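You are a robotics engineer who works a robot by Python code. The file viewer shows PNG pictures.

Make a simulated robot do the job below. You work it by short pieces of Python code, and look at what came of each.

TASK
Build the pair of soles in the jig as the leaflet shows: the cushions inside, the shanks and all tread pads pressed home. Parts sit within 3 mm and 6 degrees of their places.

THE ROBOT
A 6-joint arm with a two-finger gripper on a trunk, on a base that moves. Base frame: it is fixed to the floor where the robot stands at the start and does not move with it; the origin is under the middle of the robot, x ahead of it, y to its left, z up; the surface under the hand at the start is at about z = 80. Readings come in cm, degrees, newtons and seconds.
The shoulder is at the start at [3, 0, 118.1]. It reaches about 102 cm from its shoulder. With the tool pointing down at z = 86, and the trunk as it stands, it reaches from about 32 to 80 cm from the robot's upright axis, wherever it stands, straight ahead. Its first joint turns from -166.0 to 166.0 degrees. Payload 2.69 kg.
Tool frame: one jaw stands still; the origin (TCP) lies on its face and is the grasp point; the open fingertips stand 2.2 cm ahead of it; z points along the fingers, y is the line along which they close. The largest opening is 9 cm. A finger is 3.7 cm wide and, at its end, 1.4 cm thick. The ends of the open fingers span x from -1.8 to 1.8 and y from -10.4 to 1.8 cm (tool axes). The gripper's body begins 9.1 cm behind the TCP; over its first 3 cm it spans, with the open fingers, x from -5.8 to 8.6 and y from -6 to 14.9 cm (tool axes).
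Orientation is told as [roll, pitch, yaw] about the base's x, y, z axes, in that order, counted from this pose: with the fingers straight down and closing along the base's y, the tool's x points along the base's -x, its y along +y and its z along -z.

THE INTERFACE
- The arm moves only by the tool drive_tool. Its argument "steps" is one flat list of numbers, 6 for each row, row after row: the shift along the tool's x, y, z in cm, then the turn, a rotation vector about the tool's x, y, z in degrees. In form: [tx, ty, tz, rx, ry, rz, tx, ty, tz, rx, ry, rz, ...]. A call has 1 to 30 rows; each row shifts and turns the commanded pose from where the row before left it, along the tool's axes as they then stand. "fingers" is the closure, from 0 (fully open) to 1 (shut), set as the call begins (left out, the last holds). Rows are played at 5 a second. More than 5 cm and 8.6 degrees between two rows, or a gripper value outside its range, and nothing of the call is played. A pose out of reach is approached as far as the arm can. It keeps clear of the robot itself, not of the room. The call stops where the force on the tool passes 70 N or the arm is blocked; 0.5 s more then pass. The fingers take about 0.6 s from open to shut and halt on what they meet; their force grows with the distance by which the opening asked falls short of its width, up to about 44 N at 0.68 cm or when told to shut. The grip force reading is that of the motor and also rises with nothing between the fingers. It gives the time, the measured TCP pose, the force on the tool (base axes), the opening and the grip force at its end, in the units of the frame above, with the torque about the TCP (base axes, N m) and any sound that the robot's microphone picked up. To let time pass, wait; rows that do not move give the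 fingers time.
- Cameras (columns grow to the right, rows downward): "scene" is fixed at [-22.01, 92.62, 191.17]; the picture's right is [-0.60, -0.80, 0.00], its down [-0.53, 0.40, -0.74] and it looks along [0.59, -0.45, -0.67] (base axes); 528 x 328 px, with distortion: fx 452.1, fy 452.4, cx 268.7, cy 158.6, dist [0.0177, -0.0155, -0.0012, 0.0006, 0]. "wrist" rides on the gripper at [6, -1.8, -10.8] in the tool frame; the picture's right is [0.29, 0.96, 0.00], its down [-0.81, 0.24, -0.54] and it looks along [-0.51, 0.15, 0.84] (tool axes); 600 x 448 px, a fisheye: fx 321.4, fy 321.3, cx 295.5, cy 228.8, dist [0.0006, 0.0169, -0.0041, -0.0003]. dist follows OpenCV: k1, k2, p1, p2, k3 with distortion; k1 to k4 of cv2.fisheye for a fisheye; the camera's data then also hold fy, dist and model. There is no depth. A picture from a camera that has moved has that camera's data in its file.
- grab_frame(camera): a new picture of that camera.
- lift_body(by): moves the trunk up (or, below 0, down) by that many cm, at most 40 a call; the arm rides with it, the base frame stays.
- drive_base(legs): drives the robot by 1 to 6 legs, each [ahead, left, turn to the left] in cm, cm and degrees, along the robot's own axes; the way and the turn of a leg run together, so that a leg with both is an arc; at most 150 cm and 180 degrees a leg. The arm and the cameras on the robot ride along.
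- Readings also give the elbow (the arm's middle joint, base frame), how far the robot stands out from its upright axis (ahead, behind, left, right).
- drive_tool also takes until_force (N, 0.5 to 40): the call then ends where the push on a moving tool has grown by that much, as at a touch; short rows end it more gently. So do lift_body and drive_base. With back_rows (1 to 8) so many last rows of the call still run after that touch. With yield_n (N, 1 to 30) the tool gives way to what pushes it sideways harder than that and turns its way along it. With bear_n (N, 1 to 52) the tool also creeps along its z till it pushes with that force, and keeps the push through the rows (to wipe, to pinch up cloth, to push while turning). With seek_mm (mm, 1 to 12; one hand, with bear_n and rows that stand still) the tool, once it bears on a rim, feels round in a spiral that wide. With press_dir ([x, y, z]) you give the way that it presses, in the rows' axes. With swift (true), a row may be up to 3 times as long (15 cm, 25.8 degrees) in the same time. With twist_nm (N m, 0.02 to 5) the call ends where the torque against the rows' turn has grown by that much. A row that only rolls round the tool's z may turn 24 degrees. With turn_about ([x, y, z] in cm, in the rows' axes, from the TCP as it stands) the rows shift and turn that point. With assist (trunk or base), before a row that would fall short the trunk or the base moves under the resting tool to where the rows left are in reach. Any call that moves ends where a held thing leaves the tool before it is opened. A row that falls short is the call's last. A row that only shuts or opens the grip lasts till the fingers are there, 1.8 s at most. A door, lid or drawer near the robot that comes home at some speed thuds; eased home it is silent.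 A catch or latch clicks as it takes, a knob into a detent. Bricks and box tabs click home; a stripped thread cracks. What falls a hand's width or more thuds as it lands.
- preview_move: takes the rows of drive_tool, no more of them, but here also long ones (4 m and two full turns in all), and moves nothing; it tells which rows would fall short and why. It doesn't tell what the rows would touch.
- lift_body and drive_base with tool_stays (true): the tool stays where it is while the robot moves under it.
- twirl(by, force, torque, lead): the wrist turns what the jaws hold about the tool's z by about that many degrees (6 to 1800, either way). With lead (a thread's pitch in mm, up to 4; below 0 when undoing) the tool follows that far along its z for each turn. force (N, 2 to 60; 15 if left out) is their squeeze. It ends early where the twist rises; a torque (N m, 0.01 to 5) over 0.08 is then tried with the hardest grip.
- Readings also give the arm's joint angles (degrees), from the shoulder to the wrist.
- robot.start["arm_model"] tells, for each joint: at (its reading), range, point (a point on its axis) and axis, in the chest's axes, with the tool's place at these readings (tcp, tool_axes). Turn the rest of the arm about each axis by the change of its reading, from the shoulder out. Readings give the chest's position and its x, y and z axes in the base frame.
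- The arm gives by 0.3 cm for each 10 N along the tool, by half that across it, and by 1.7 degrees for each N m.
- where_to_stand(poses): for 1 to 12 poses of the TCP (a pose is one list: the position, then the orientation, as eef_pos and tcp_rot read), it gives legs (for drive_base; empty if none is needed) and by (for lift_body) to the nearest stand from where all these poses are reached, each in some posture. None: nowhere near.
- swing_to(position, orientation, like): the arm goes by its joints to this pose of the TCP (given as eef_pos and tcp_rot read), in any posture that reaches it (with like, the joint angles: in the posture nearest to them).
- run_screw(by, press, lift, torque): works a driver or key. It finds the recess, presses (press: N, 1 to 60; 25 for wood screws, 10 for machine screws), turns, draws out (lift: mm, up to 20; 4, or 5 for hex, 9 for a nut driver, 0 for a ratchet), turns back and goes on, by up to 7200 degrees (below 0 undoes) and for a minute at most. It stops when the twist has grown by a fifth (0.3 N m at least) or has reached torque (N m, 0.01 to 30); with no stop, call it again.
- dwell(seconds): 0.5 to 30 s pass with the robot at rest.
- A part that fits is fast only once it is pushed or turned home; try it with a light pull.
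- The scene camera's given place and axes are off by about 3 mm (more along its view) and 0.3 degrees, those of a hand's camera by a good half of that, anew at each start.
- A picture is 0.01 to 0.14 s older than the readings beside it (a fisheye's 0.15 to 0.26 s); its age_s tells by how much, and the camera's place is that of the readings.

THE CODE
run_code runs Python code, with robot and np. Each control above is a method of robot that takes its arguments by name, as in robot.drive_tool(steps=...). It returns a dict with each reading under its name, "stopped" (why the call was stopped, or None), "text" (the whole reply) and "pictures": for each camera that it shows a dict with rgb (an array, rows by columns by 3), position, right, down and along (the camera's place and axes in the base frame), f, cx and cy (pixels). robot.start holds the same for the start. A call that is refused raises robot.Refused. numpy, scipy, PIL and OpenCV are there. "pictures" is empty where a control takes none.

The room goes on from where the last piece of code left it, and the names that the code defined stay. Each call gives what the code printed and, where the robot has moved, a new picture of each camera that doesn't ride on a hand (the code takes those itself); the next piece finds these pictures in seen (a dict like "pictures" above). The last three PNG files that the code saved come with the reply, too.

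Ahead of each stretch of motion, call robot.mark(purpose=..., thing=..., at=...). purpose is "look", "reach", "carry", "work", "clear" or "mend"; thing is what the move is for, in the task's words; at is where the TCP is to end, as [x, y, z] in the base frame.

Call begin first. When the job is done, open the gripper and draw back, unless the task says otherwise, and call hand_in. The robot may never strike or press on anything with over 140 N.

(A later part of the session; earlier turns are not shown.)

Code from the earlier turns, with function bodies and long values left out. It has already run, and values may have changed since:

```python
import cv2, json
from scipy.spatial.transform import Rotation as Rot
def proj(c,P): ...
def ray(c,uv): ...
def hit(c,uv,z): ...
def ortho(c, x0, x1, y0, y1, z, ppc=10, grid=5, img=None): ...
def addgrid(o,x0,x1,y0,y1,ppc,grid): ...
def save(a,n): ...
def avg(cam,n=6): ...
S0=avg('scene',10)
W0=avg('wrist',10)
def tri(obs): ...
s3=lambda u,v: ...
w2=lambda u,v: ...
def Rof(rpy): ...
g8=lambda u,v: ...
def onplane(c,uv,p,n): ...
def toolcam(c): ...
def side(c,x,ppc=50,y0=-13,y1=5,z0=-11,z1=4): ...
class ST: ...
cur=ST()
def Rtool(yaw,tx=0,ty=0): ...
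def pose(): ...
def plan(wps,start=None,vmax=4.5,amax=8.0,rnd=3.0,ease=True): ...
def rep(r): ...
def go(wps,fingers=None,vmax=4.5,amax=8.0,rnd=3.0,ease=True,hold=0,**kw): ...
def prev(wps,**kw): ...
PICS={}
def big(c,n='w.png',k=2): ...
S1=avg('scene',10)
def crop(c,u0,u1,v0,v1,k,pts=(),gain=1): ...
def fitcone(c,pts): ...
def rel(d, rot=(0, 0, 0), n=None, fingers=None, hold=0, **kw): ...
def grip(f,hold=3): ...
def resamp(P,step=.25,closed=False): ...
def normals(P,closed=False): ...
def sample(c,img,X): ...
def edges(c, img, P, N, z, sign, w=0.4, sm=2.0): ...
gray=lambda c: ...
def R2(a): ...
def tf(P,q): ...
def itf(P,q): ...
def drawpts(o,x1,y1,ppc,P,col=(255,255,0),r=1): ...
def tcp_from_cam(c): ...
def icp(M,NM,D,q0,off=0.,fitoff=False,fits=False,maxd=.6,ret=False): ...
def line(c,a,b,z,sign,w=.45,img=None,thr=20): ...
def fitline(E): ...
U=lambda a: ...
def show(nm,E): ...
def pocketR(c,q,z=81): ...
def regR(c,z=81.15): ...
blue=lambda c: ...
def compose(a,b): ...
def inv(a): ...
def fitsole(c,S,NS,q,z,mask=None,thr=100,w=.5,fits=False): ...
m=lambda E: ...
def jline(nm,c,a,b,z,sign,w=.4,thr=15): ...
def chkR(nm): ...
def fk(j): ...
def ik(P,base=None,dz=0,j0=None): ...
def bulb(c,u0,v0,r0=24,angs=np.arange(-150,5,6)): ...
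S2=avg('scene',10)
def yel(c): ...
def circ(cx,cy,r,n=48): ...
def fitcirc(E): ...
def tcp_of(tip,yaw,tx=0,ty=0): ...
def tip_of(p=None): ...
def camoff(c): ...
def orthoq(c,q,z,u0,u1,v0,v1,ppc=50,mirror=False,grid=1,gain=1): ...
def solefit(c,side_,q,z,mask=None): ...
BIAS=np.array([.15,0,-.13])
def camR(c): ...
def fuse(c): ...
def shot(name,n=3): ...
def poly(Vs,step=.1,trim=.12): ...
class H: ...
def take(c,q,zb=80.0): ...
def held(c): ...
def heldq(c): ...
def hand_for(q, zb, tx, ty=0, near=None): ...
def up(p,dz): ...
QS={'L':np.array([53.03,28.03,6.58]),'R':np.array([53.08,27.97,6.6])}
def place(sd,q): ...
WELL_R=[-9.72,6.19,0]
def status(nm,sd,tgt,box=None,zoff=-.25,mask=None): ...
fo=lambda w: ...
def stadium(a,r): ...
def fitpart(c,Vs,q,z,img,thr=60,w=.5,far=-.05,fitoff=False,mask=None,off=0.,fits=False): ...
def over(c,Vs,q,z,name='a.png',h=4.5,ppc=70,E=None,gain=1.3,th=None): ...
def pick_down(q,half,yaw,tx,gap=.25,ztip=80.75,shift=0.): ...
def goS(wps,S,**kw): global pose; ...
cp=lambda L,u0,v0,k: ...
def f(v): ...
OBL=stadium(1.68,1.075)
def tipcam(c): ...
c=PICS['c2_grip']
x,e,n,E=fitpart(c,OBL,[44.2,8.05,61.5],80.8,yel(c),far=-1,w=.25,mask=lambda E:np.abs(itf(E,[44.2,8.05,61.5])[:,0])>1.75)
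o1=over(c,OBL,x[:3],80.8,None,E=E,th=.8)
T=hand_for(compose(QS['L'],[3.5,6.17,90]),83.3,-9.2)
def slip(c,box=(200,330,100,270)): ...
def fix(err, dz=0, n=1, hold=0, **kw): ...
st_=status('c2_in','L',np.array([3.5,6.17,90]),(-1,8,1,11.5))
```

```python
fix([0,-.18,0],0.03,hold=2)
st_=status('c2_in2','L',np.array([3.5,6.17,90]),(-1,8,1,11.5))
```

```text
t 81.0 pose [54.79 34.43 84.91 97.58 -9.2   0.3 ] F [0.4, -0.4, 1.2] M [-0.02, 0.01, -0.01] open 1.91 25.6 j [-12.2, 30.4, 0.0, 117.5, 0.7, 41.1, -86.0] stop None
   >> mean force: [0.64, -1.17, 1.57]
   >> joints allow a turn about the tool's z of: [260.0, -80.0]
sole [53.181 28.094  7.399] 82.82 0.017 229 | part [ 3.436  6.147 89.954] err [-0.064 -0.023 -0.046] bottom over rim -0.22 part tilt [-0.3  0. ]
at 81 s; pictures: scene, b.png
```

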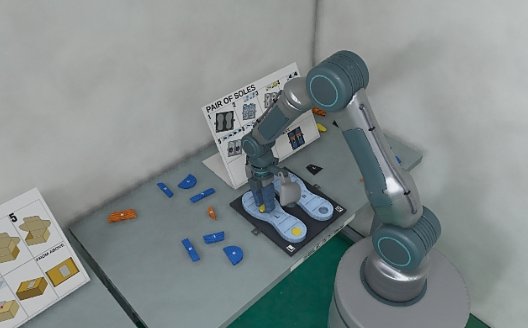

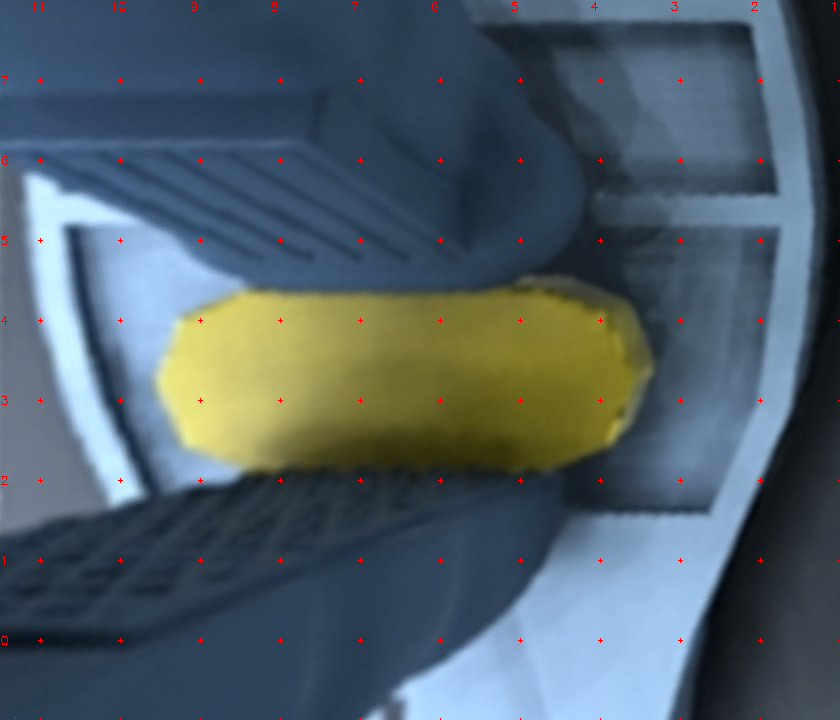

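```python
fix([-.04,-.04,0],0)
robot.mark(purpose='clear',thing='oblong cushion',at=[54.8,34.4,88])
grip(fo(2.4),3)
c=shot('c2_rel');qs,zs,e,n=solefit(c,'L',QS['L'],82.8);save(orthoq(c,qs,zs-.25,-1,8,1,11.5,80,gain=1.4),'b.png')
```

```text
t 81.4 pose [54.8  34.44 84.92 97.58 -9.2   0.3 ] F [-1.3, -0.5, 1.2] M [-0.06, 0.02, 0.03] open 1.91 25.8 j [-12.2, 30.5, 0.0, 117.4, 0.7, 41.2, -86.0] stop None
   >> joints allow a turn about the tool's z of: [260.0, -80.0]
t 82.4 pose [54.84 34.41 84.96 97.58 -9.1   0.2 ] F [-1.5, -0.8, 5.1] M [0.02, -0.07, -0.01] open 2.34 0.0 j [-12.2, 30.4, 0.0, 117.3, 0.7, 41.3, -86.0] stop None
   >> mean force: [-1.6, -0.59, 4.61]
   >> joints allow a turn about the tool's z of: [260.0, -80.0]
at 82 s; pictures: scene, b.png
```

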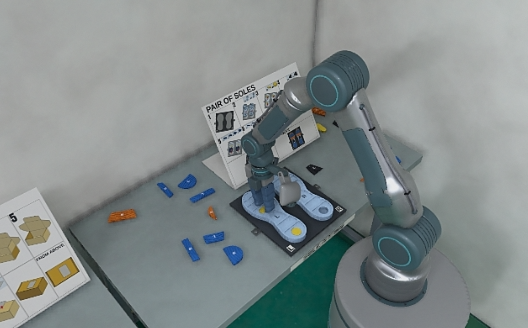

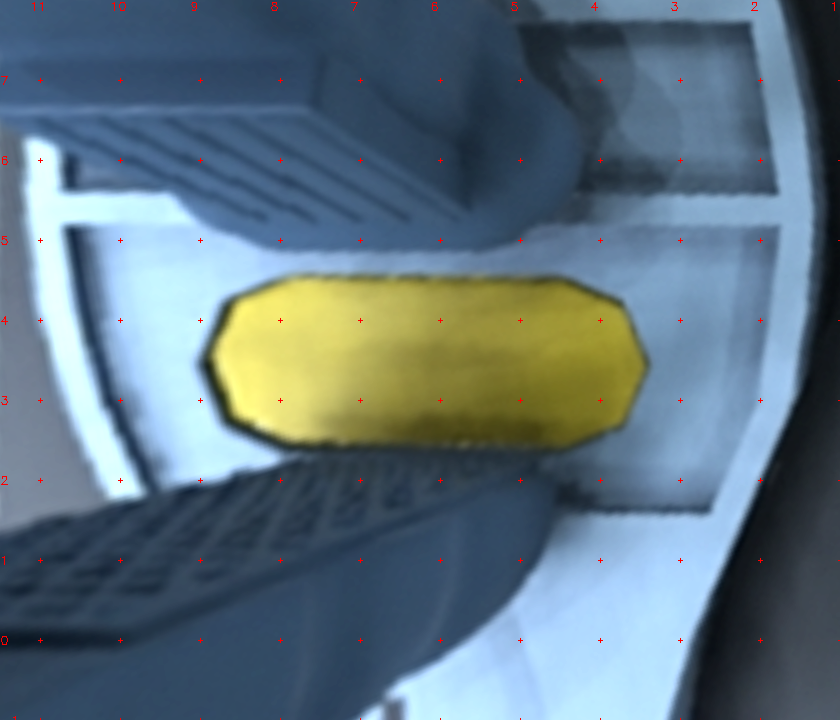

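```python
def boxp(x,y,z,R=None,c=None,n=5):
    g=np.array(np.meshgrid(np.linspace(*x,n),np.linspace(*y,n),np.linspace(*z,n))).reshape(3,-1).T
    if R is not None: g=g@R.T+c
    return g
def cyl(r,z0,z1):
    a=np.linspace(0,2*np.pi,17)[:-1];return np.array([(r*np.cos(t),r*np.sin(t),z) for t in a for z in np.linspace(z0,z1,7)])
def sph(r,c):
    v=np.random.RandomState(0).randn(120,3);return v/np.linalg.norm(v,axis=1)[:,None]*r+c
HP=dict(flange=cyl(4.0,-20,-10),wrist=sph(5.6,[0,0,-23.8]),box=boxp((-5.8,-2),(-2,2),(-13,-9.1),n=3),cam=boxp((4.5,8.6),(-4,.5),(-14,-9.1),n=3),
 motor=boxp((-2.5,2.5),(-6.8,0),(-15.5,-7.5),n=3),arm=boxp((-1.2,1.2),(3,13),(-20,-16),n=3),
 lamp=boxp((-3.2,3.2),(-4,5),(-3.8,3.8),Rot.from_euler('x',0,degrees=True).as_matrix()@Rot.from_euler('x',30,degrees=True).as_matrix(),[0,14.5,-14.2],n=4),
 fix=boxp((-1.8,1.8),(0,2),(-9,2),n=3),mov=boxp((-2.1,2.1),(-6,-3),(-8,1.5),n=3))
HALL=np.vstack(list(HP.values()))
S3=avg('scene',8);ims=[]
for S_,p in ((S0,W0['pose']),(S1,PICS['mL_pre']['pose']),(S2,PICS['c1_pre']['pose']),(S3,pose())):
    X=p[:3]+HALL@Rtool(*p[3:]).T;u,v=proj(S_,p[:3]+[0,0,12]);u=int(u);v=max(int(v),50)
    im=crop(S_,u-55,u+55,v-50,v+55,7,gain=1.2)
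    for uv in (proj(S_,X)-[u-55,v-50]+.5)*7: cv2.circle(im,(int(uv[0]),int(uv[1])),1,(255,0,0),-1)
    ims.append(im)
save(np.vstack([np.hstack(ims[:2]),np.hstack(ims[2:])]),'a.png')
save(np.hstack([ortho(k,70,102,-27,1,80.5,20,2) for k in (W0,PICS['mL_pre'],S0)]),'b.png')
```

```text
at 82 s; pictures: a.png, b.png
```

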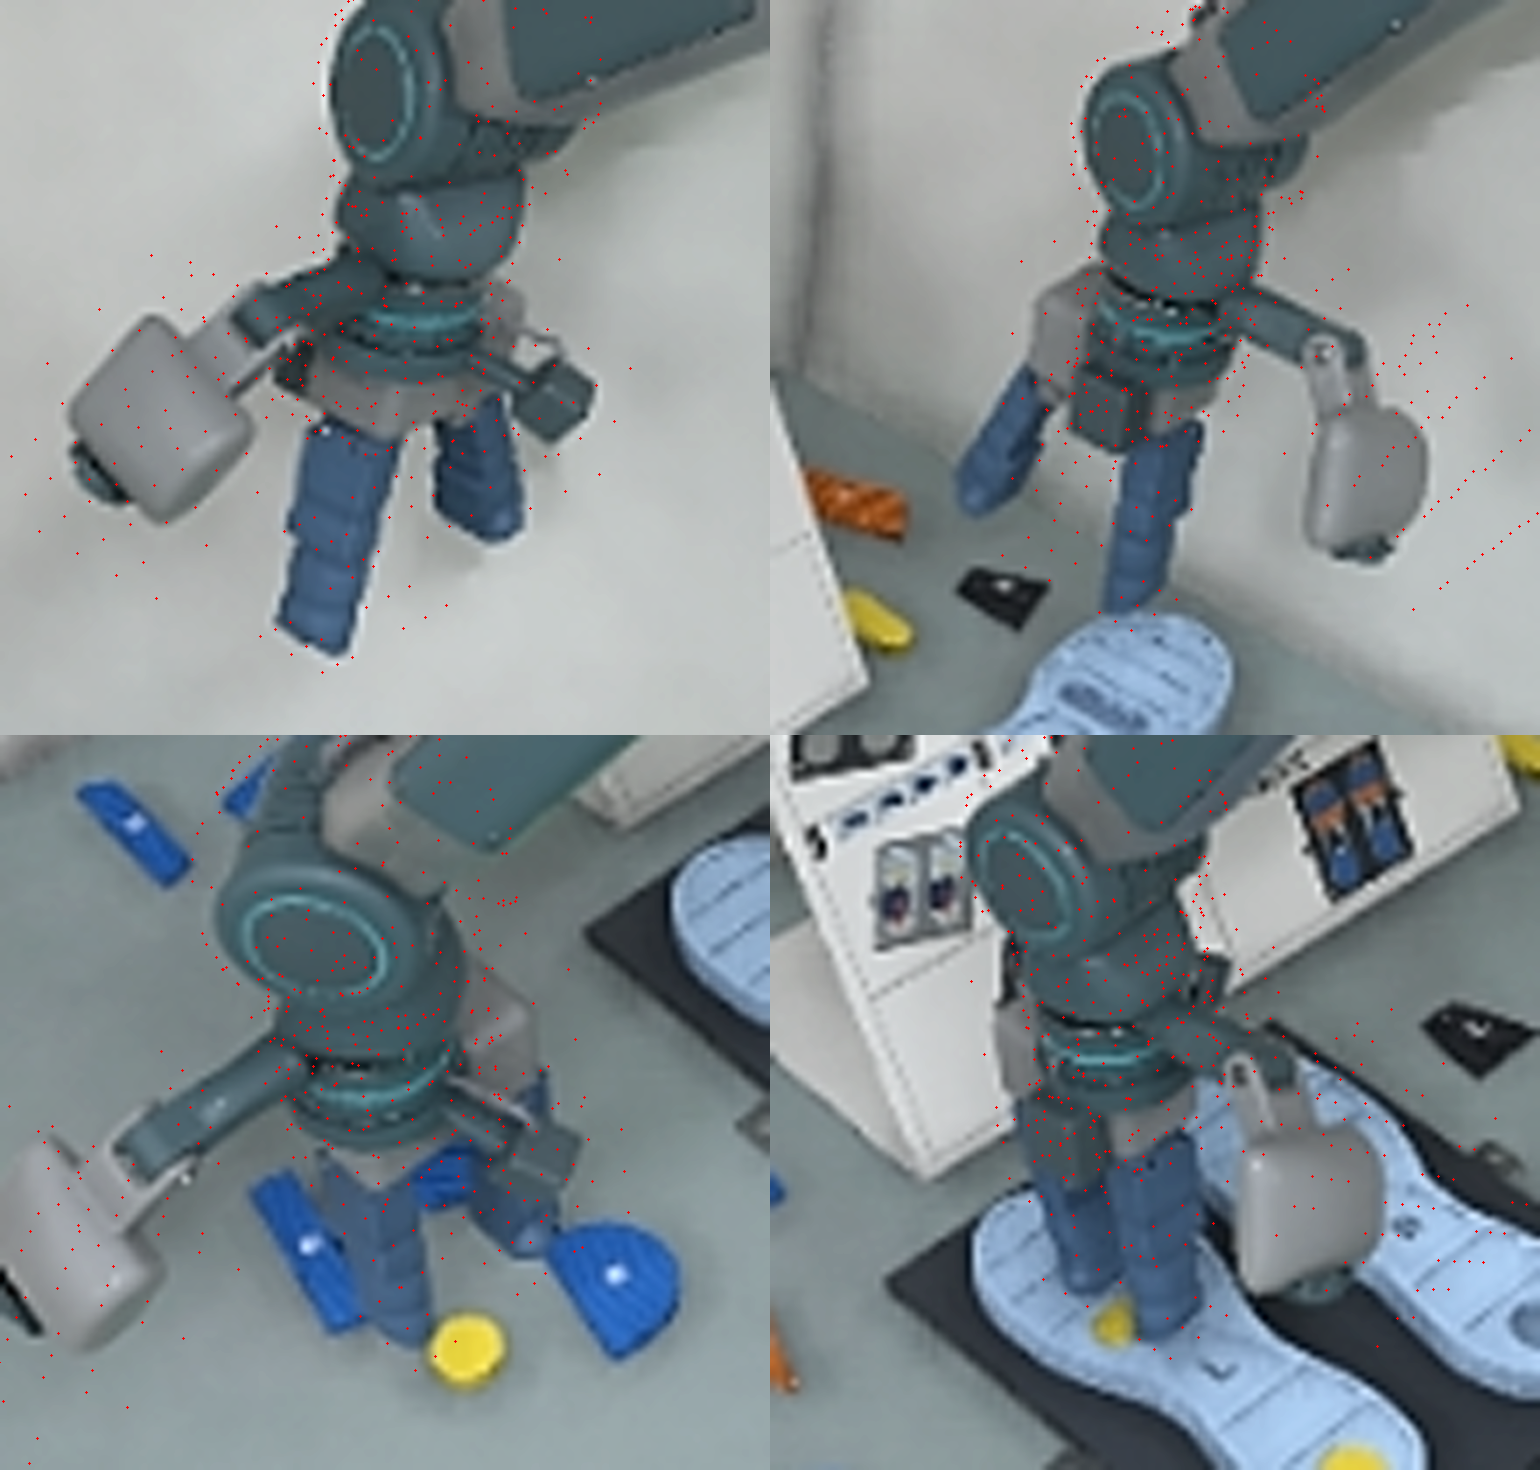

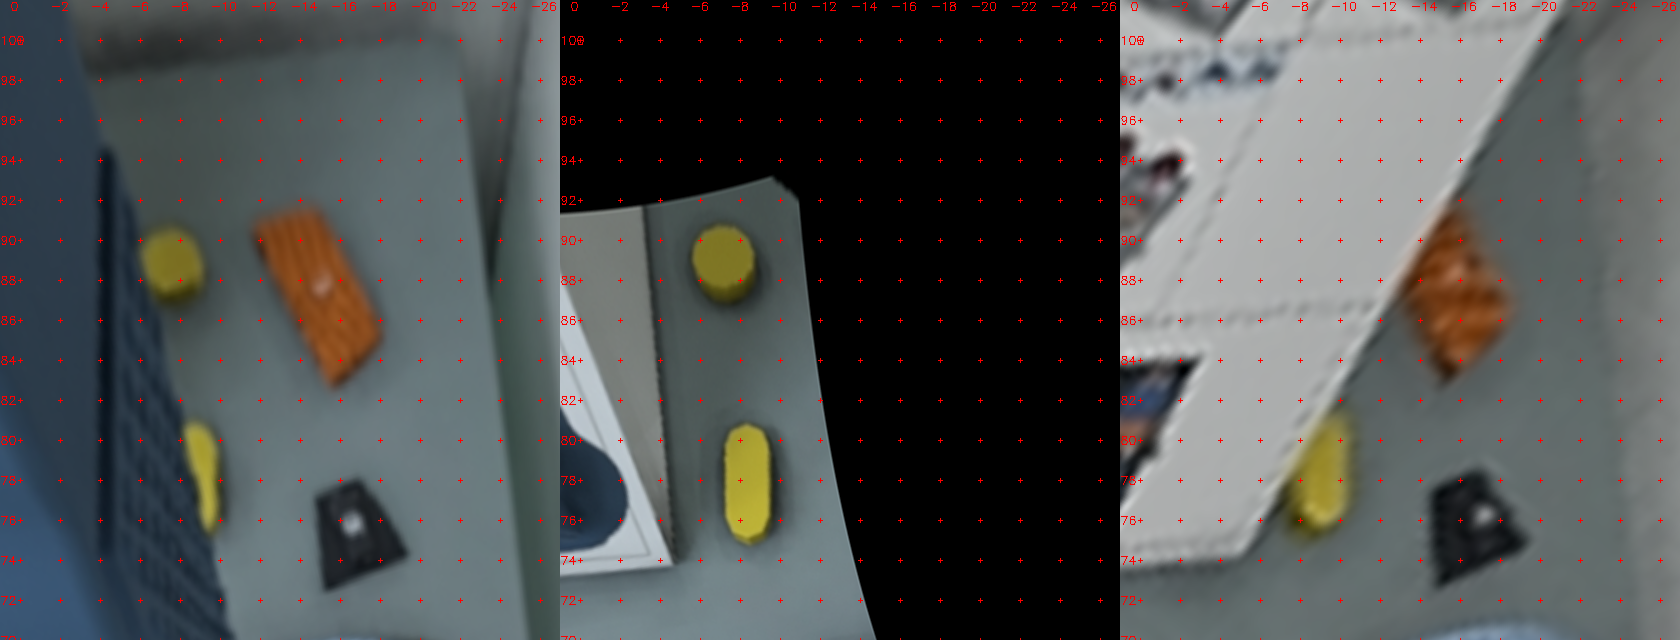

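```python
VW=[]
for S_,p in ((S0,W0['pose']),(S1,PICS['mL_pre']['pose']),(S2,PICS['c1_pre']['pose']),(S3,pose())):
    u,v=proj(S_,p[:3]+[0,0,12]);u=int(u);v=max(int(v),50);Rt=Rtool(*p[3:]);d=dict(S_)
    d['position']=Rt.T@(np.array(S_['position'])-p[:3])
    for k in ('right','down','along'): d[k]=Rt.T@np.array(S_[k])
    VW.append((d,u-55,v-50))
def tt(L): return tri([(VW[i][0],cp([uv],VW[i][1],VW[i][2],7)[0]) for i,uv in L])
print('lamp',tt([(0,(160,420)),(1,(595,480)),(2,(55,505)),(3,(542,475))]))
print('elbow',tt([(0,(258,315)),(1,(575,352)),(2,(140,410)),(3,(510,335))]))
print('lens',tt([(0,(95,475)),(1,(592,548)),(3,(550,550))]))
print('box',tt([(0,(295,365)),(1,(340,410)),(3,(305,415))]))
print('cam',tt([(0,(550,403)),(2,(535,425))]))
print('fixtip',tt([(0,(315,640)),(1,(360,610)),(2,(400,595)),(3,(395,595))]))
# occupancy: tool-frame cells that every view sees as part of the robot
def robmask(S_,bg): 
    d=np.abs(S_['rgb'].astype(float)-bg).max(2);return d
```

```text
lamp (array([ -2.03809938,  12.75257254, -12.72082468]), [array([-1.82, -0.28]), array([ 0.18, -0.09]), array([1.69, 0.51]), array([-0.07, -0.61])])
elbow (array([ -0.27089468,   9.7068425 , -17.13136247]), [array([-0.96, -0.18]), array([0.62, 0.06]), array([1.19, 0.12]), array([-0.42, -0.23])])
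lens (array([ -3.17592013,  13.9413199 , -10.031845  ]), [array([ 0.16, -0.18]), array([0.15, 0.35]), array([-0.09, -0.2 ])])
box (array([ -3.87985104,   0.43405455, -10.66450706]), [array([ 1.16, -1.35]), array([0.36, 1.58]), array([ 0.08, -0.15])])
cam (array([  6.8125062 ,  -1.51911065, -12.60318106]), [array([-0.44, -0.46]), array([0.54, 0.47])])
fixtip (array([-0.30707954,  0.68972299,  2.12819023]), [array([-1.48,  0.5 ]), array([-0.25, -0.39]), array([ 1.25, -1.28]), array([ 1.17, -0.01])])
at 82 s; pictures: none, as the robot has not moved
```

```python
HP['lamp']=sph(4.6,[-2,12.6,-13]);HP['arm']=boxp((-1.4,1.2),(3,11),(-18.5,-15.5),n=3);HP['cam']=boxp((5,8.6),(-3.6,.2),(-14.5,-10.3),n=3);HP['box']=boxp((-5.5,-2),(-1.3,2),(-13,-9.1),n=3)
HALL=np.vstack(list(HP.values()));HN=np.concatenate([[k]*len(v) for k,v in HP.items()])
LA=np.array([74.5,-5.3,80.]);LB=np.array([70.2,37.2,80]);LT=np.array([15.0,1.5,26.7])
def dleaf(X):
    e1=(LB-LA);L1=np.linalg.norm(e1);e1=e1/L1;L2=np.linalg.norm(LT);e2=LT/L2;d=X-LA
    a=np.clip(d@e1,0,L1);b=np.clip(d@e2,0,L2);return np.linalg.norm(d-a[:,None]*e1-b[:,None]*e2,axis=1)
def dwall(X):
    a=np.array([43.6,-28.5]);b=np.array([100.4,-21.8]);u=(b-a)/np.linalg.norm(b-a);n=np.array([-u[1],u[0]])
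    return np.minimum((X[:,:2]-a)@n+1.0,(b-X[:,:2])@u+1.0)
def clear(P):
    P=np.r_[P,np.zeros(6-len(P))];X=P[:3]+HALL@Rtool(*P[3:]).T;a=dleaf(X);b=dwall(X);return round(a.min(),1),str(HN[a.argmin()]),round(b.min(),1),str(HN[b.argmin()])
def gpose(xy,half,yaw,tx,ty=0,shift=0,z=80.1): return tcp_of(np.r_[tf([[shift,half+.25]],[xy[0],xy[1],yaw])[0],z],yaw,tx,ty)
print('oblong')
for yaw in (0,180):
    for ty in (-15,-10,-5,0,5,10,15): print(yaw,ty,clear(gpose((78.1,-8.7),1.08,yaw,-9,ty)))
print('round')
for yaw in (45,60,75,90,105,120,135,150):
    print(yaw,[(ty,)+clear(gpose((89,-7.4),1.5,yaw,-7,ty)) for ty in (0,-8,-14)])
print('band')
for yaw in (25,205):
    print(yaw,[(ty,)+clear(gpose((87.3,-15),1.75,yaw,-6.5,ty)) for ty in (-10,-5,0,5,10)])
print('shank')
for yaw in (10,190):
    print(yaw,[(ty,)+clear(gpose((75,-16.6),.5,yaw,-10,ty)) for ty in (-10,-5,0,5,10)])
```

```text
oblong
0 -15 (np.float64(1.4), 'fix', np.float64(8.7), 'motor')
0 -10 (np.float64(1.2), 'lamp', np.float64(8.6), 'motor')
0 -5 (np.float64(0.1), 'lamp', np.float64(8.4), 'motor')
0 0 (np.float64(0.0), 'lamp', np.float64(8.2), 'motor')
0 5 (np.float64(0.0), 'lamp', np.float64(8.1), 'motor')
0 10 (np.float64(0.0), 'lamp', np.float64(7.9), 'wrist')
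0 15 (np.float64(0.0), 'lamp', np.float64(7.6), 'wrist')
180 -15 (np.float64(0.0), 'flange', np.float64(0.5), 'lamp')
180 -10 (np.float64(0.1), 'motor', np.float64(0.6), 'lamp')
180 -5 (np.float64(0.0), 'motor', np.float64(0.8), 'lamp')
180 0 (np.float64(0.3), 'cam', np.float64(0.9), 'lamp')
180 5 (np.float64(0.2), 'mov', np.float64(1.1), 'lamp')
180 10 (np.float64(0.1), 'mov', np.float64(1.2), 'lamp')
180 15 (np.float64(0.0), 'mov', np.float64(1.4), 'lamp')
round
45 [(0, np.float64(0.0), 'arm', np.float64(4.2), 'wrist'), (-8, np.float64(0.0), 'lamp', np.float64(5.9), 'motor'), (-14, np.float64(0.1), 'lamp', np.float64(6.1), 'wrist')]
60 [(0, np.float64(0.0), 'lamp', np.float64(3.4), 'motor'), (-8, np.float64(0.2), 'lamp', np.float64(4.8), 'motor'), (-14, np.float64(1.0), 'lamp', np.float64(4.5), 'cam')]
75 [(0, np.float64(0.6), 'wrist', np.float64(3.1), 'motor'), (-8, np.float64(1.5), 'lamp', np.float64(3.9), 'motor'), (-14, np.float64(2.0), 'lamp', np.float64(3.8), 'cam')]
90 [(0, np.float64(0.5), 'flange', np.float64(3.2), 'motor'), (-8, np.float64(1.8), 'wrist', np.float64(3.5), 'motor'), (-14, np.float64(3.4), 'box', np.float64(3.7), 'motor')]
105 [(0, np.float64(0.2), 'wrist', np.float64(3.2), 'motor'), (-8, np.float64(1.6), 'wrist', np.float64(2.9), 'motor'), (-14, np.float64(3.4), 'box', np.float64(2.7), 'motor')]
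120 [(0, np.float64(0.2), 'wrist', np.float64(3.1), 'motor'), (-8, np.float64(1.2), 'wrist', np.float64(2.2), 'motor'), (-14, np.float64(3.6), 'box', np.float64(1.4), 'wrist')]
135 [(0, np.float64(0.1), 'flange', np.float64(2.3), 'cam'), (-8, np.float64(0.6), 'wrist', np.float64(1.0), 'cam'), (-14, np.float64(3.2), 'wrist', np.float64(0.1), 'wrist')]
150 [(0, np.float64(0.1), 'wrist', np.float64(1.4), 'cam'), (-8, np.float64(0.5), 'wrist', np.float64(-0.3), 'cam'), (-14, np.float64(2.5), 'wrist', np.float64(-1.5), 'cam')]
band
25 [(-10, np.float64(0.1), 'lamp', np.float64(1.2), 'motor'), (-5, np.float64(0.0), 'lamp', np.float64(1.6), 'motor'), (0, np.float64(0.0), 'lamp', np.float64(2.1), 'motor'), (5, np.float64(0.1), 'lamp', np.float64(2.6), 'motor'), (10, np.float64(0.0), 'lamp', np.float64(3.0), 'motor')]
205 [(-10, np.float64(3.5), 'wrist', np.float64(-7.2), 'lamp'), (-5, np.float64(3.8), 'wrist', np.float64(-7.6), 'lamp'), (0, np.float64(4.2), 'motor', np.float64(-8.1), 'lamp'), (5, np.float64(4.3), 'motor', np.float64(-8.5), 'lamp'), (10, np.float64(4.7), 'motor', np.float64(-8.9), 'lamp')]
shank
10 [(-10, np.float64(6.4), 'lamp', np.float64(-0.4), 'wrist'), (-5, np.float64(5.0), 'lamp', np.float64(-0.2), 'wrist'), (0, np.float64(3.6), 'lamp', np.float64(-0.1), 'wrist'), (5, np.float64(2.2), 'lamp', np.float64(0.0), 'wrist'), (10, np.float64(0.8), 'lamp', np.float64(0.1), 'motor')]
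190 [(-10, np.float64(3.7), 'motor', np.float64(-5.9), 'lamp'), (-5, np.float64(4.1), 'motor', np.float64(-6.0), 'lamp'), (0, np.float64(4.6), 'motor', np.float64(-6.1), 'lamp'), (5, np.float64(5.2), 'motor', np.float64(-6.2), 'lamp'), (10, np.float64(5.5), 'mov', np.float64(-6.3), 'lamp')]
at 82 s; pictures: none, as the robot has not moved
```

```python
def vplane(c,uv): 
    d=ray(c,uv);return np.array(c['position'])[:2],d[:,:2]/np.linalg.norm(d[:,:2],axis=1)[:,None]
o1,d1=vplane(S0,[s3(945,100),s3(937,250),s3(952,20)]);o2,d2=vplane(W0,[w2(385,603),w2(320,825),w2(345,720)]);print(d1,d2)
t=np.linalg.solve(np.c_[d1.mean(0),-d2.mean(0)],o2-o1);cr=o1+t[0]*d1.mean(0);print('corner',cr,itf([cr],[100.4,-21.8,6.7]))
robot.mark(purpose='reach',thing='oblong cushion',at=[78,-7.4,82.3])
r=go([up(pose(),4),[54,33,97,96.6,-9]],rnd=2)
r=robot.drive_base(legs=[[6,-25,0]]);cur.r=r;rep(r);print(r['robot x, y, heading'])
r=robot.dwell(seconds=.5);cur.r=r
c=shot('leaf');big(c,'a.png')
def leafview(c,ppc=32):
    e1=(LA-LB)/np.linalg.norm(LA-LB);e2=LT/np.linalg.norm(LT);a=(np.arange(int(44*ppc))+.5)/ppc-.5;b=31-(np.arange(int(31.5*ppc))+.5)/ppc
    B,A=np.meshgrid(b,a,indexing='ij');uv=proj(c,LB+A[...,None]*e1+B[...,None]*e2).astype(np.float32);return cv2.remap(c['rgb'],uv[...,0],uv[...,1],cv2.INTER_CUBIC)
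save(leafview(c),'b.png')
```

```text
[[ 0.72658447 -0.68707715]
 [ 0.72475825 -0.68900325]
 [ 0.7260421  -0.68765025]] [[ 0.99063972 -0.13650254]
 [ 0.99098158 -0.13399813]
 [ 0.98990638 -0.14172279]]
corner [102.54098584 -25.42972965] [[ 1.70288106 -3.85473135]]
t 83.9 pose [54.13 33.07 96.74 97.09 -9.2   0.1 ] F [0.0, 0.5, 0.3] M [-0.02, 0.0, 0.02] open 2.46 0.0 j [-10.6, 17.1, 0.0, 115.1, 0.6, 56.8, -86.7] stop None
   >> joints allow a turn about the tool's z of: [260.0, -80.0]
t 86.0 pose [60.01  7.94 96.76 96.99 -9.2   0.1 ] F [0.0, -0.9, 0.0] M [0.03, 0.01, 0.05] open 2.46 0.1 j [-10.6, 17.2, 0.0, 115.1, 0.6, 56.8, -86.7] stop None
[15.26, -0.13, -0.2]
at 87 s; pictures: scene, a.png, b.png
```

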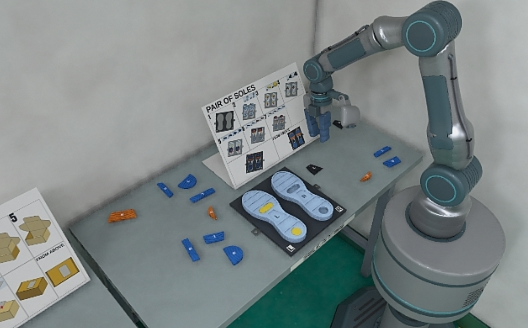

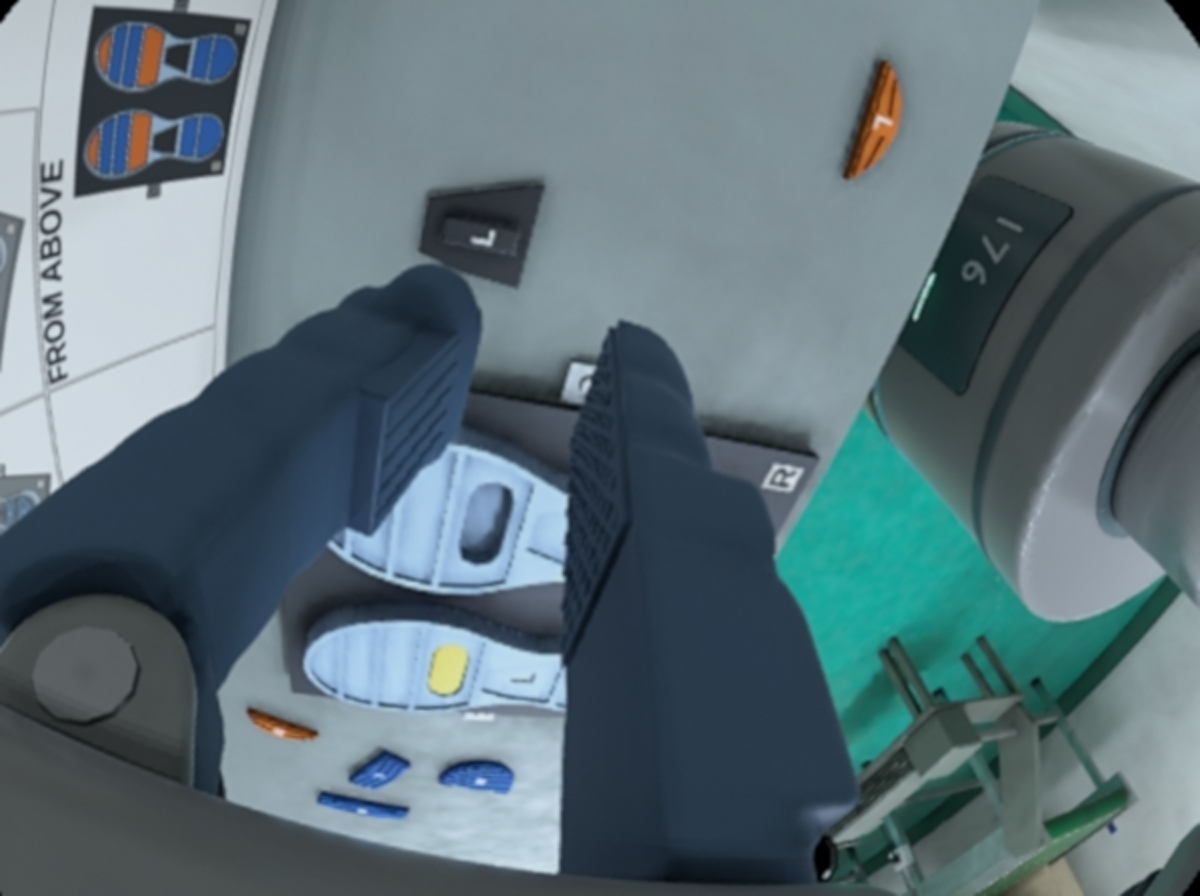

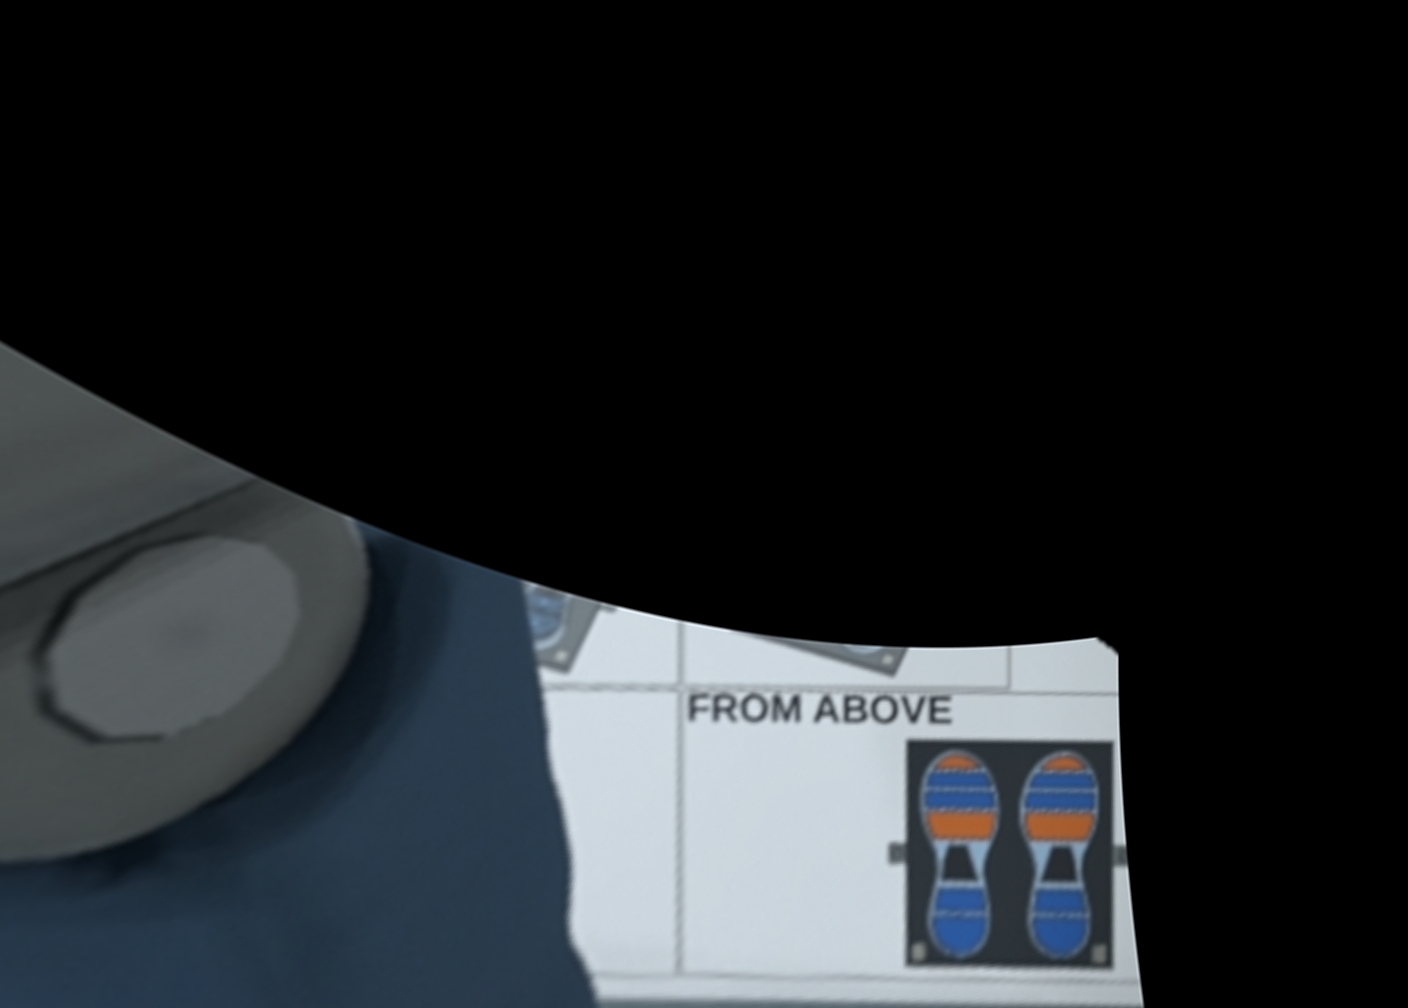

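```python
def dwall(X):
    a=np.array([43.6,-28.5]);b=np.array([100.4,-21.8]);u=(b-a)/np.linalg.norm(b-a);n=np.array([-u[1],u[0]])
    return np.minimum((X[:,:2]-a)@n+3.3,(b-X[:,:2])@u+1.3)
def check(wps,**kw):
    rows,Q=plan(wps,**kw);cl=[clear(q) for q in Q];a=min(cl,key=lambda t:t[0]);b=min(cl,key=lambda t:t[2])
    Js=[];j=np.array(cur.r['joint angles'])[[0,1,3,4,5,6]];j[2]=min(j[2],146.9);em=0
    for q in Q: j,e=ik(q,j0=np.clip(j,[-163,-83,3,-163,-114,-399],[163,117,146.9,163,114,399]));Js.append(j);em=max(em,e)
    Js=np.array(Js);print('rows',len(rows),'leaf',float(a[0]),a[1],'wall',float(b[2]),b[3],'ikerr',em,'jmin',Js.min(0),'jmax',Js.max(0))
def face_yaw(d,tx,ty):
    # tool yaw for which the fixed face's level line points along d
    n=Rtool(0,tx,ty)[:,1];return d-(np.degrees(np.arctan2(n[1],n[0]))-90)
def gpose(q,half,d,tx,ty=0,gap=.25,z=80.1,sx=0.,along=0.):
    # tool point (sx,0,2.2) goes beside the part's side, at height z (camera frame -> readings frame)
    yaw=face_yaw(d,tx,ty);pt=np.r_[tf([[along,half+gap]],[q[0],q[1],d])[0],z]
    return np.r_[pt-Rtool(yaw,tx,ty)@[sx,0,2.2]-BIAS,yaw,tx,ty]
T=gpose((89.0,-7.4),1.5,95,-9,-12,z=83.5,sx=.9);print(T,clear(up(T,-3.5)))
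wps=[[72,-9,94,96,-9,-8],up(T,2.5)-[1,0.5,0,0,0,0],T];check(wps,rnd=4)
robot.mark(purpose='reach',thing='round cushion',at=[87.5,-7.4,82.3])
r=go(wps,fingers=fo(3.2),hold=2,rnd=4)
c=shot('c3_pre');big(c,'a.png');save(ortho(c,72,96,-22,2,80.9,40,1),'b.png')
```

```text
[ 87.43211404  -7.1035554   85.94138653  94.05134168  -9.         -12.        ] (np.float64(2.8), 'wrist', np.float64(3.3), 'motor')
rows 10 leaf 0.4 box wall 3.3 motor ikerr 0 jmin [ -10.5   17.7   48.8    0.6   56.7 -109.7] jmax [ 11.   63.8 114.8   9.8  79.3 -86.9]
t 89.8 pose [ 87.44  -7.24  85.92  94.26  -9.07 -11.95] F [0.0, -0.5, 0.7] M [-0.02, 0.0, 0.05] open 3.26 0.0 j [9.1, 62.3, 0.0, 50.8, 9.7, 78.4, -106.2] stop None
   >> mean force: [0.27, 0.1, -0.04]
   >> joints allow a turn about the tool's z of: [270.0, -60.0]
at 90 s; pictures: scene, a.png, b.png
```

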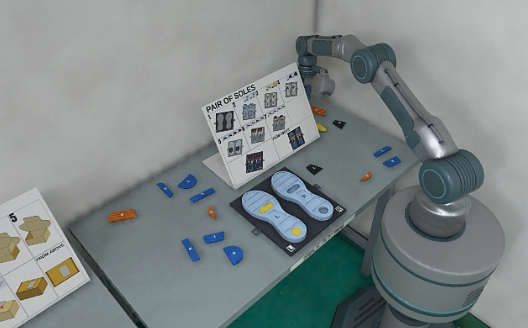

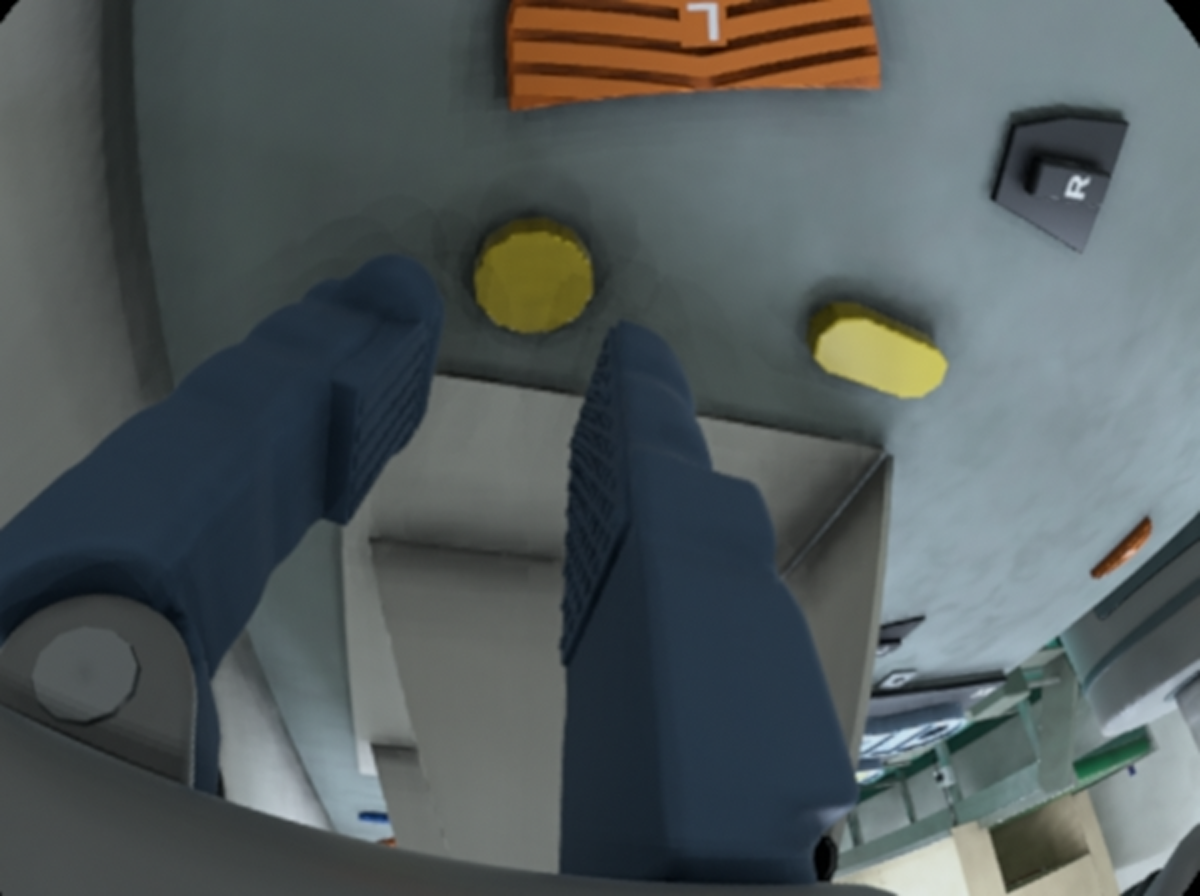

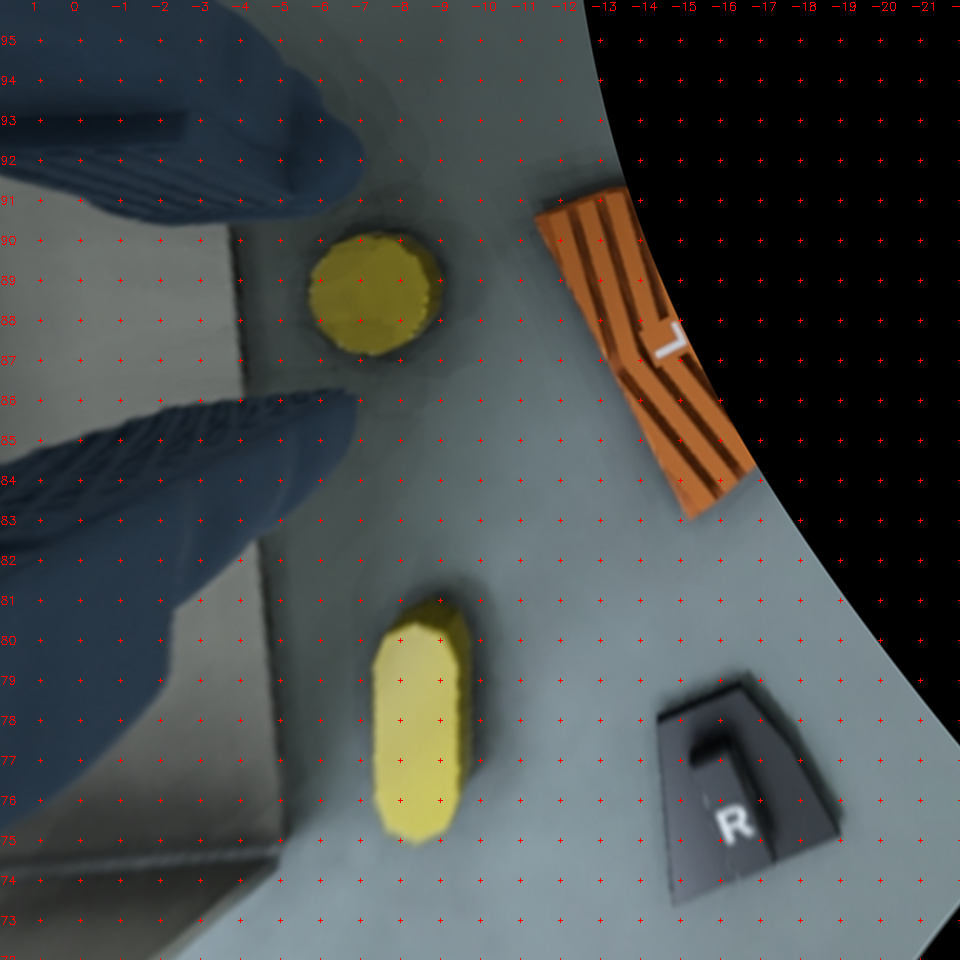

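```python
S4=avg('scene',8)
a=gray(S0)[90:192,198:260];b=gray(S4)[90:192,198:260];print('leaflet shift px',cv2.phaseCorrelate(a,b))
a=gray(S0)[118:150,285:322];b=gray(S4)[118:150,285:322];print('leaflet shift px',cv2.phaseCorrelate(a,b))
c=PICS['c3_pre'];cam=c['position']
ROUND=1.52*np.c_[np.cos(np.arange(12)*np.pi/6),np.sin(np.arange(12)*np.pi/6)]
def fitround(c,xy,z=80.8,far=-.02,mask=None):
    P,N=circ(xy[0],xy[1],1.49,144);E,s,t=edges(c,yel(c),P,N,z,-1,.35,sm=1);v=P-c['position'][:2];ok=((N*v).sum(1)/(c['position'][2]-z)>far)&(s>60)
    if mask is not None: ok&=mask(E)
    best=min((icp(*poly(ROUND,.05,.05),E[ok],[xy[0],xy[1],ph],fitoff=True) for ph in (-10,0,10)),key=lambda t:t[1]);return best+(E[ok],)
x,e,n,E=fitround(c,(88.65,-7.2),far=-.2);print(x,e,n);over(c,ROUND,x[:3],80.8,E=E,th=.8,h=2.5,ppc=120,gain=2);q3=x[:3]
```

```text
leaflet shift px ((-0.008385624927043978, -0.013833142315981206), 0.9955911935390638)
leaflet shift px ((-0.015071368917439543, 0.00575295895830763), 0.9941287051642066)
[ 88.617  -7.192 -22.246   0.01    1.   ] 0.012 97
at 90 s; pictures: a.png
```

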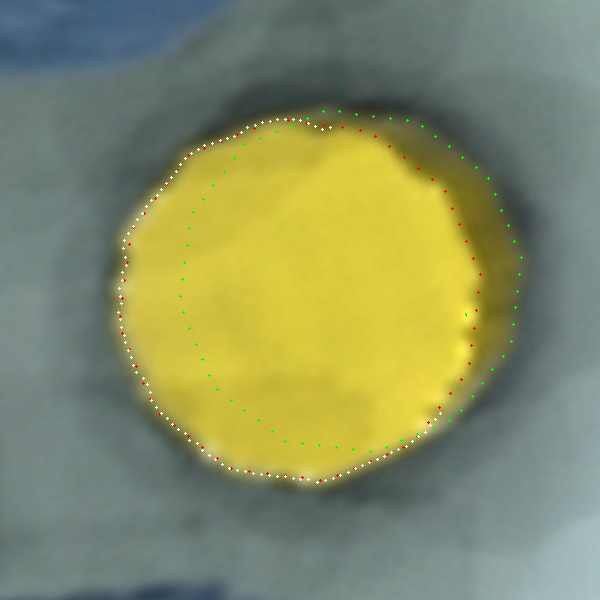

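```python
def last(): return PICS[list(PICS)[-1]]
def Scam():
    S=pose();S[:3]=tcp_from_cam(last())[0]-BIAS;return S
def touchdown(T,fingers=None,pre=.2,over_=.7,F=4,S=None):
    S=Scam() if S is None else S
    rows,Q=plan([up(T,1.5),up(T,.5)],start=S,vmax=1.2,amax=5,rnd=.8,ease=False)
    Rt=Rtool(*T[3:]);dn=lambda a:np.r_[Rt.T@[0,0,-a],0,0,0]
    n=int(np.ceil((.5+over_)/.3));rows=np.vstack([rows]+[dn((.5+over_)/n)]*n+[dn(pre)])
    kw={} if fingers is None else dict(fingers=float(fingers))
    r=robot.drive_tool(steps=[float(v) for v in rows.ravel()],until_force=F,back_rows=1,**kw);cur.r=r;cur.yaw=T[3];rep(r);print('z over plan',round(pose()[2]-T[2],2));return r
T=gpose(q3,1.48,83,-9,-12,z=80.17,sx=.9);print(T,clear(T),clear(up(T,1.5)))
r=touchdown(T)
if abs(pose()[2]-T[2])<.4:
    grip(fo(2.45),4)
c=shot('c3_grip');save(crop(c,130,380,90,300,4,gain=2),'a.png')
```

```text
[ 87.16158347  -6.60967574  82.61138653  82.05134168  -9.         -12.        ] (np.float64(2.3), 'lamp', np.float64(4.0), 'motor') (np.float64(2.6), 'box', np.float64(4.0), 'motor')
t 92.6 pose [ 87.22  -6.69  82.53  82.06  -8.87 -12.15] F [1.8, 0.3, 4.0] M [-0.01, -0.14, 0.03] open 3.26 1.2 j [9.4, 62.3, 0.0, 56.6, 12.6, 70.7, -96.7] stop None
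   >> joints allow a turn about the tool's z of: [260.0, -70.0]
   >> a touch in row 8; it went on from row 9
z over plan -0.08
t 93.8 pose [ 87.12  -6.6   82.39  81.57  -8.96 -12.25] F [-0.9, 0.0, 2.1] M [0.02, -0.01, 0.02] open 2.76 20.8 j [9.5, 62.2, 0.0, 56.8, 12.7, 70.4, -96.4] stop None
   >> mean force: [0.66, 0.25, 2.02]
   >> joints allow a turn about the tool's z of: [260.0, -70.0]
at 94 s; pictures: scene, a.png
```

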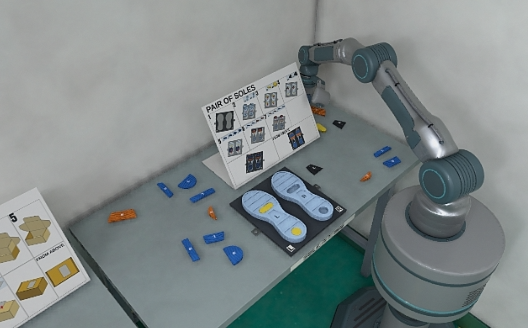

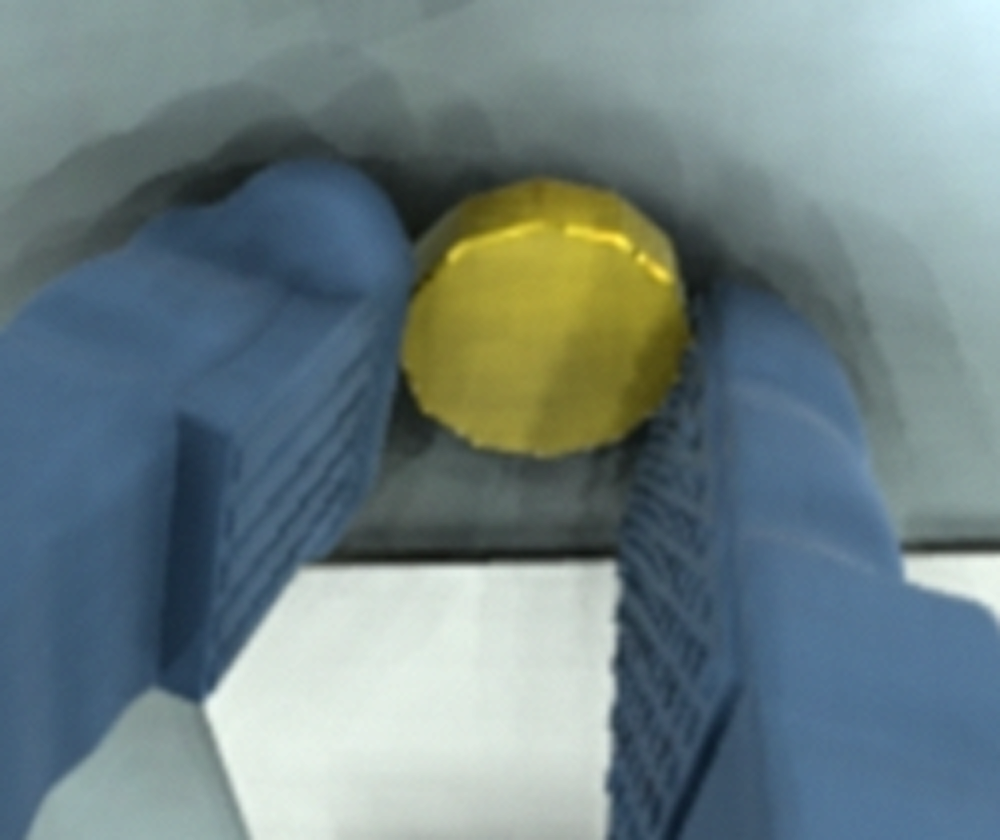

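```python
def check(wps,lim=1.5,**kw):
    rows,Q=plan(wps,**kw);cl=[clear(q) for q in Q];a=min(cl,key=lambda t:t[0]);b=min(cl,key=lambda t:t[2])
    Js=[];j=np.array(cur.r['joint angles'])[[0,1,3,4,5,6]];em=0
    for q in Q: j,e=ik(q,j0=np.clip(j,[-163,-83,3,-163,-114,-399],[163,117,146.9,163,114,399]));Js.append(j);em=max(em,e)
    Js=np.array(Js);print('rows',len(rows),'leaf',float(a[0]),a[1],'wall',float(b[2]),b[3],'ikerr',em,'jmin',Js.min(0),'jmax',Js.max(0))
    assert a[0]>=lim and b[2]>=lim and em<.05 and np.abs(Js[:,5]).max()<170 and Js[:,4].min()>8 and Js[:,2].max()<146.5,'path not safe'
def gos(wps,lim=1.5,rnd=4,**kw):
    check(wps,lim,rnd=rnd);return go(wps,rnd=rnd,**kw)
LA=np.array([74.2,-4.9,80.])
c=PICS['c3_grip'];x,e,n,E=fitround(c,(88.5,-7.2),far=.1);print(x,e,n);o1=over(c,ROUND,x[:3],80.8,None,E=E,th=.8,h=2.5,ppc=120,gain=2);save(o1,'a.png')
q=x[:3].copy();q[2]=(q[2]-6.6+15)%30-15+6.6;take(c,q)
TG=place('R',WELL_R);T=hand_for(compose(QS['R'],TG),83.3,-9,-12.2);print(q,T)
robot.mark(purpose='carry',thing='round cushion',at=[float(v) for v in up(T,-.9)[:3]])
p=pose()
r=gos([[p[0]-.5,-9,87,84,-9,-12.2],[68,-9.5,90,T[3],-9,-12.2],up(T,4),T],hold=2)
st_=status('c3_hov','R',TG,(-13.5,-6,-11,-1.5));slip(st_[0])
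```

```text
[ 88.439  -7.183 -22.032  -0.013   1.   ] 0.015 74
[88.439 -7.183  7.968] [ 42.76208786  21.29317282  85.79485333  80.11071033  -9.         -12.2       ]
rows 16 leaf 1.6 box wall 4.1 motor ikerr 0 jmin [ -30.3   10.7   55.2   11.9   23.6 -104. ] jmax [ 14.9  63.1 144.   40.6  73.3 -81. ]
t 98.0 pose [ 42.89  21.48  85.94  80.37  -8.96 -12.15] F [0.8, 0.2, -0.7] M [-0.02, 0.01, 0.0] open 2.76 20.9 j [-30.1, 16.5, 0.0, 143.7, 39.6, 23.9, -87.3] stop None
   >> mean force: [0.0, 0.17, -0.38]
   >> joints allow a turn about the tool's z of: [260.0, -80.0]
sole [52.982 28.144  6.894] 82.79 0.016 128 | part [-9.577 -6.126 -0.123] err [ 0.143  0.064 -0.123] bottom over rim 0.66 part tilt [-0.2 -0.1]
at 98 s; pictures: scene, a.png, b.png, c.png
```

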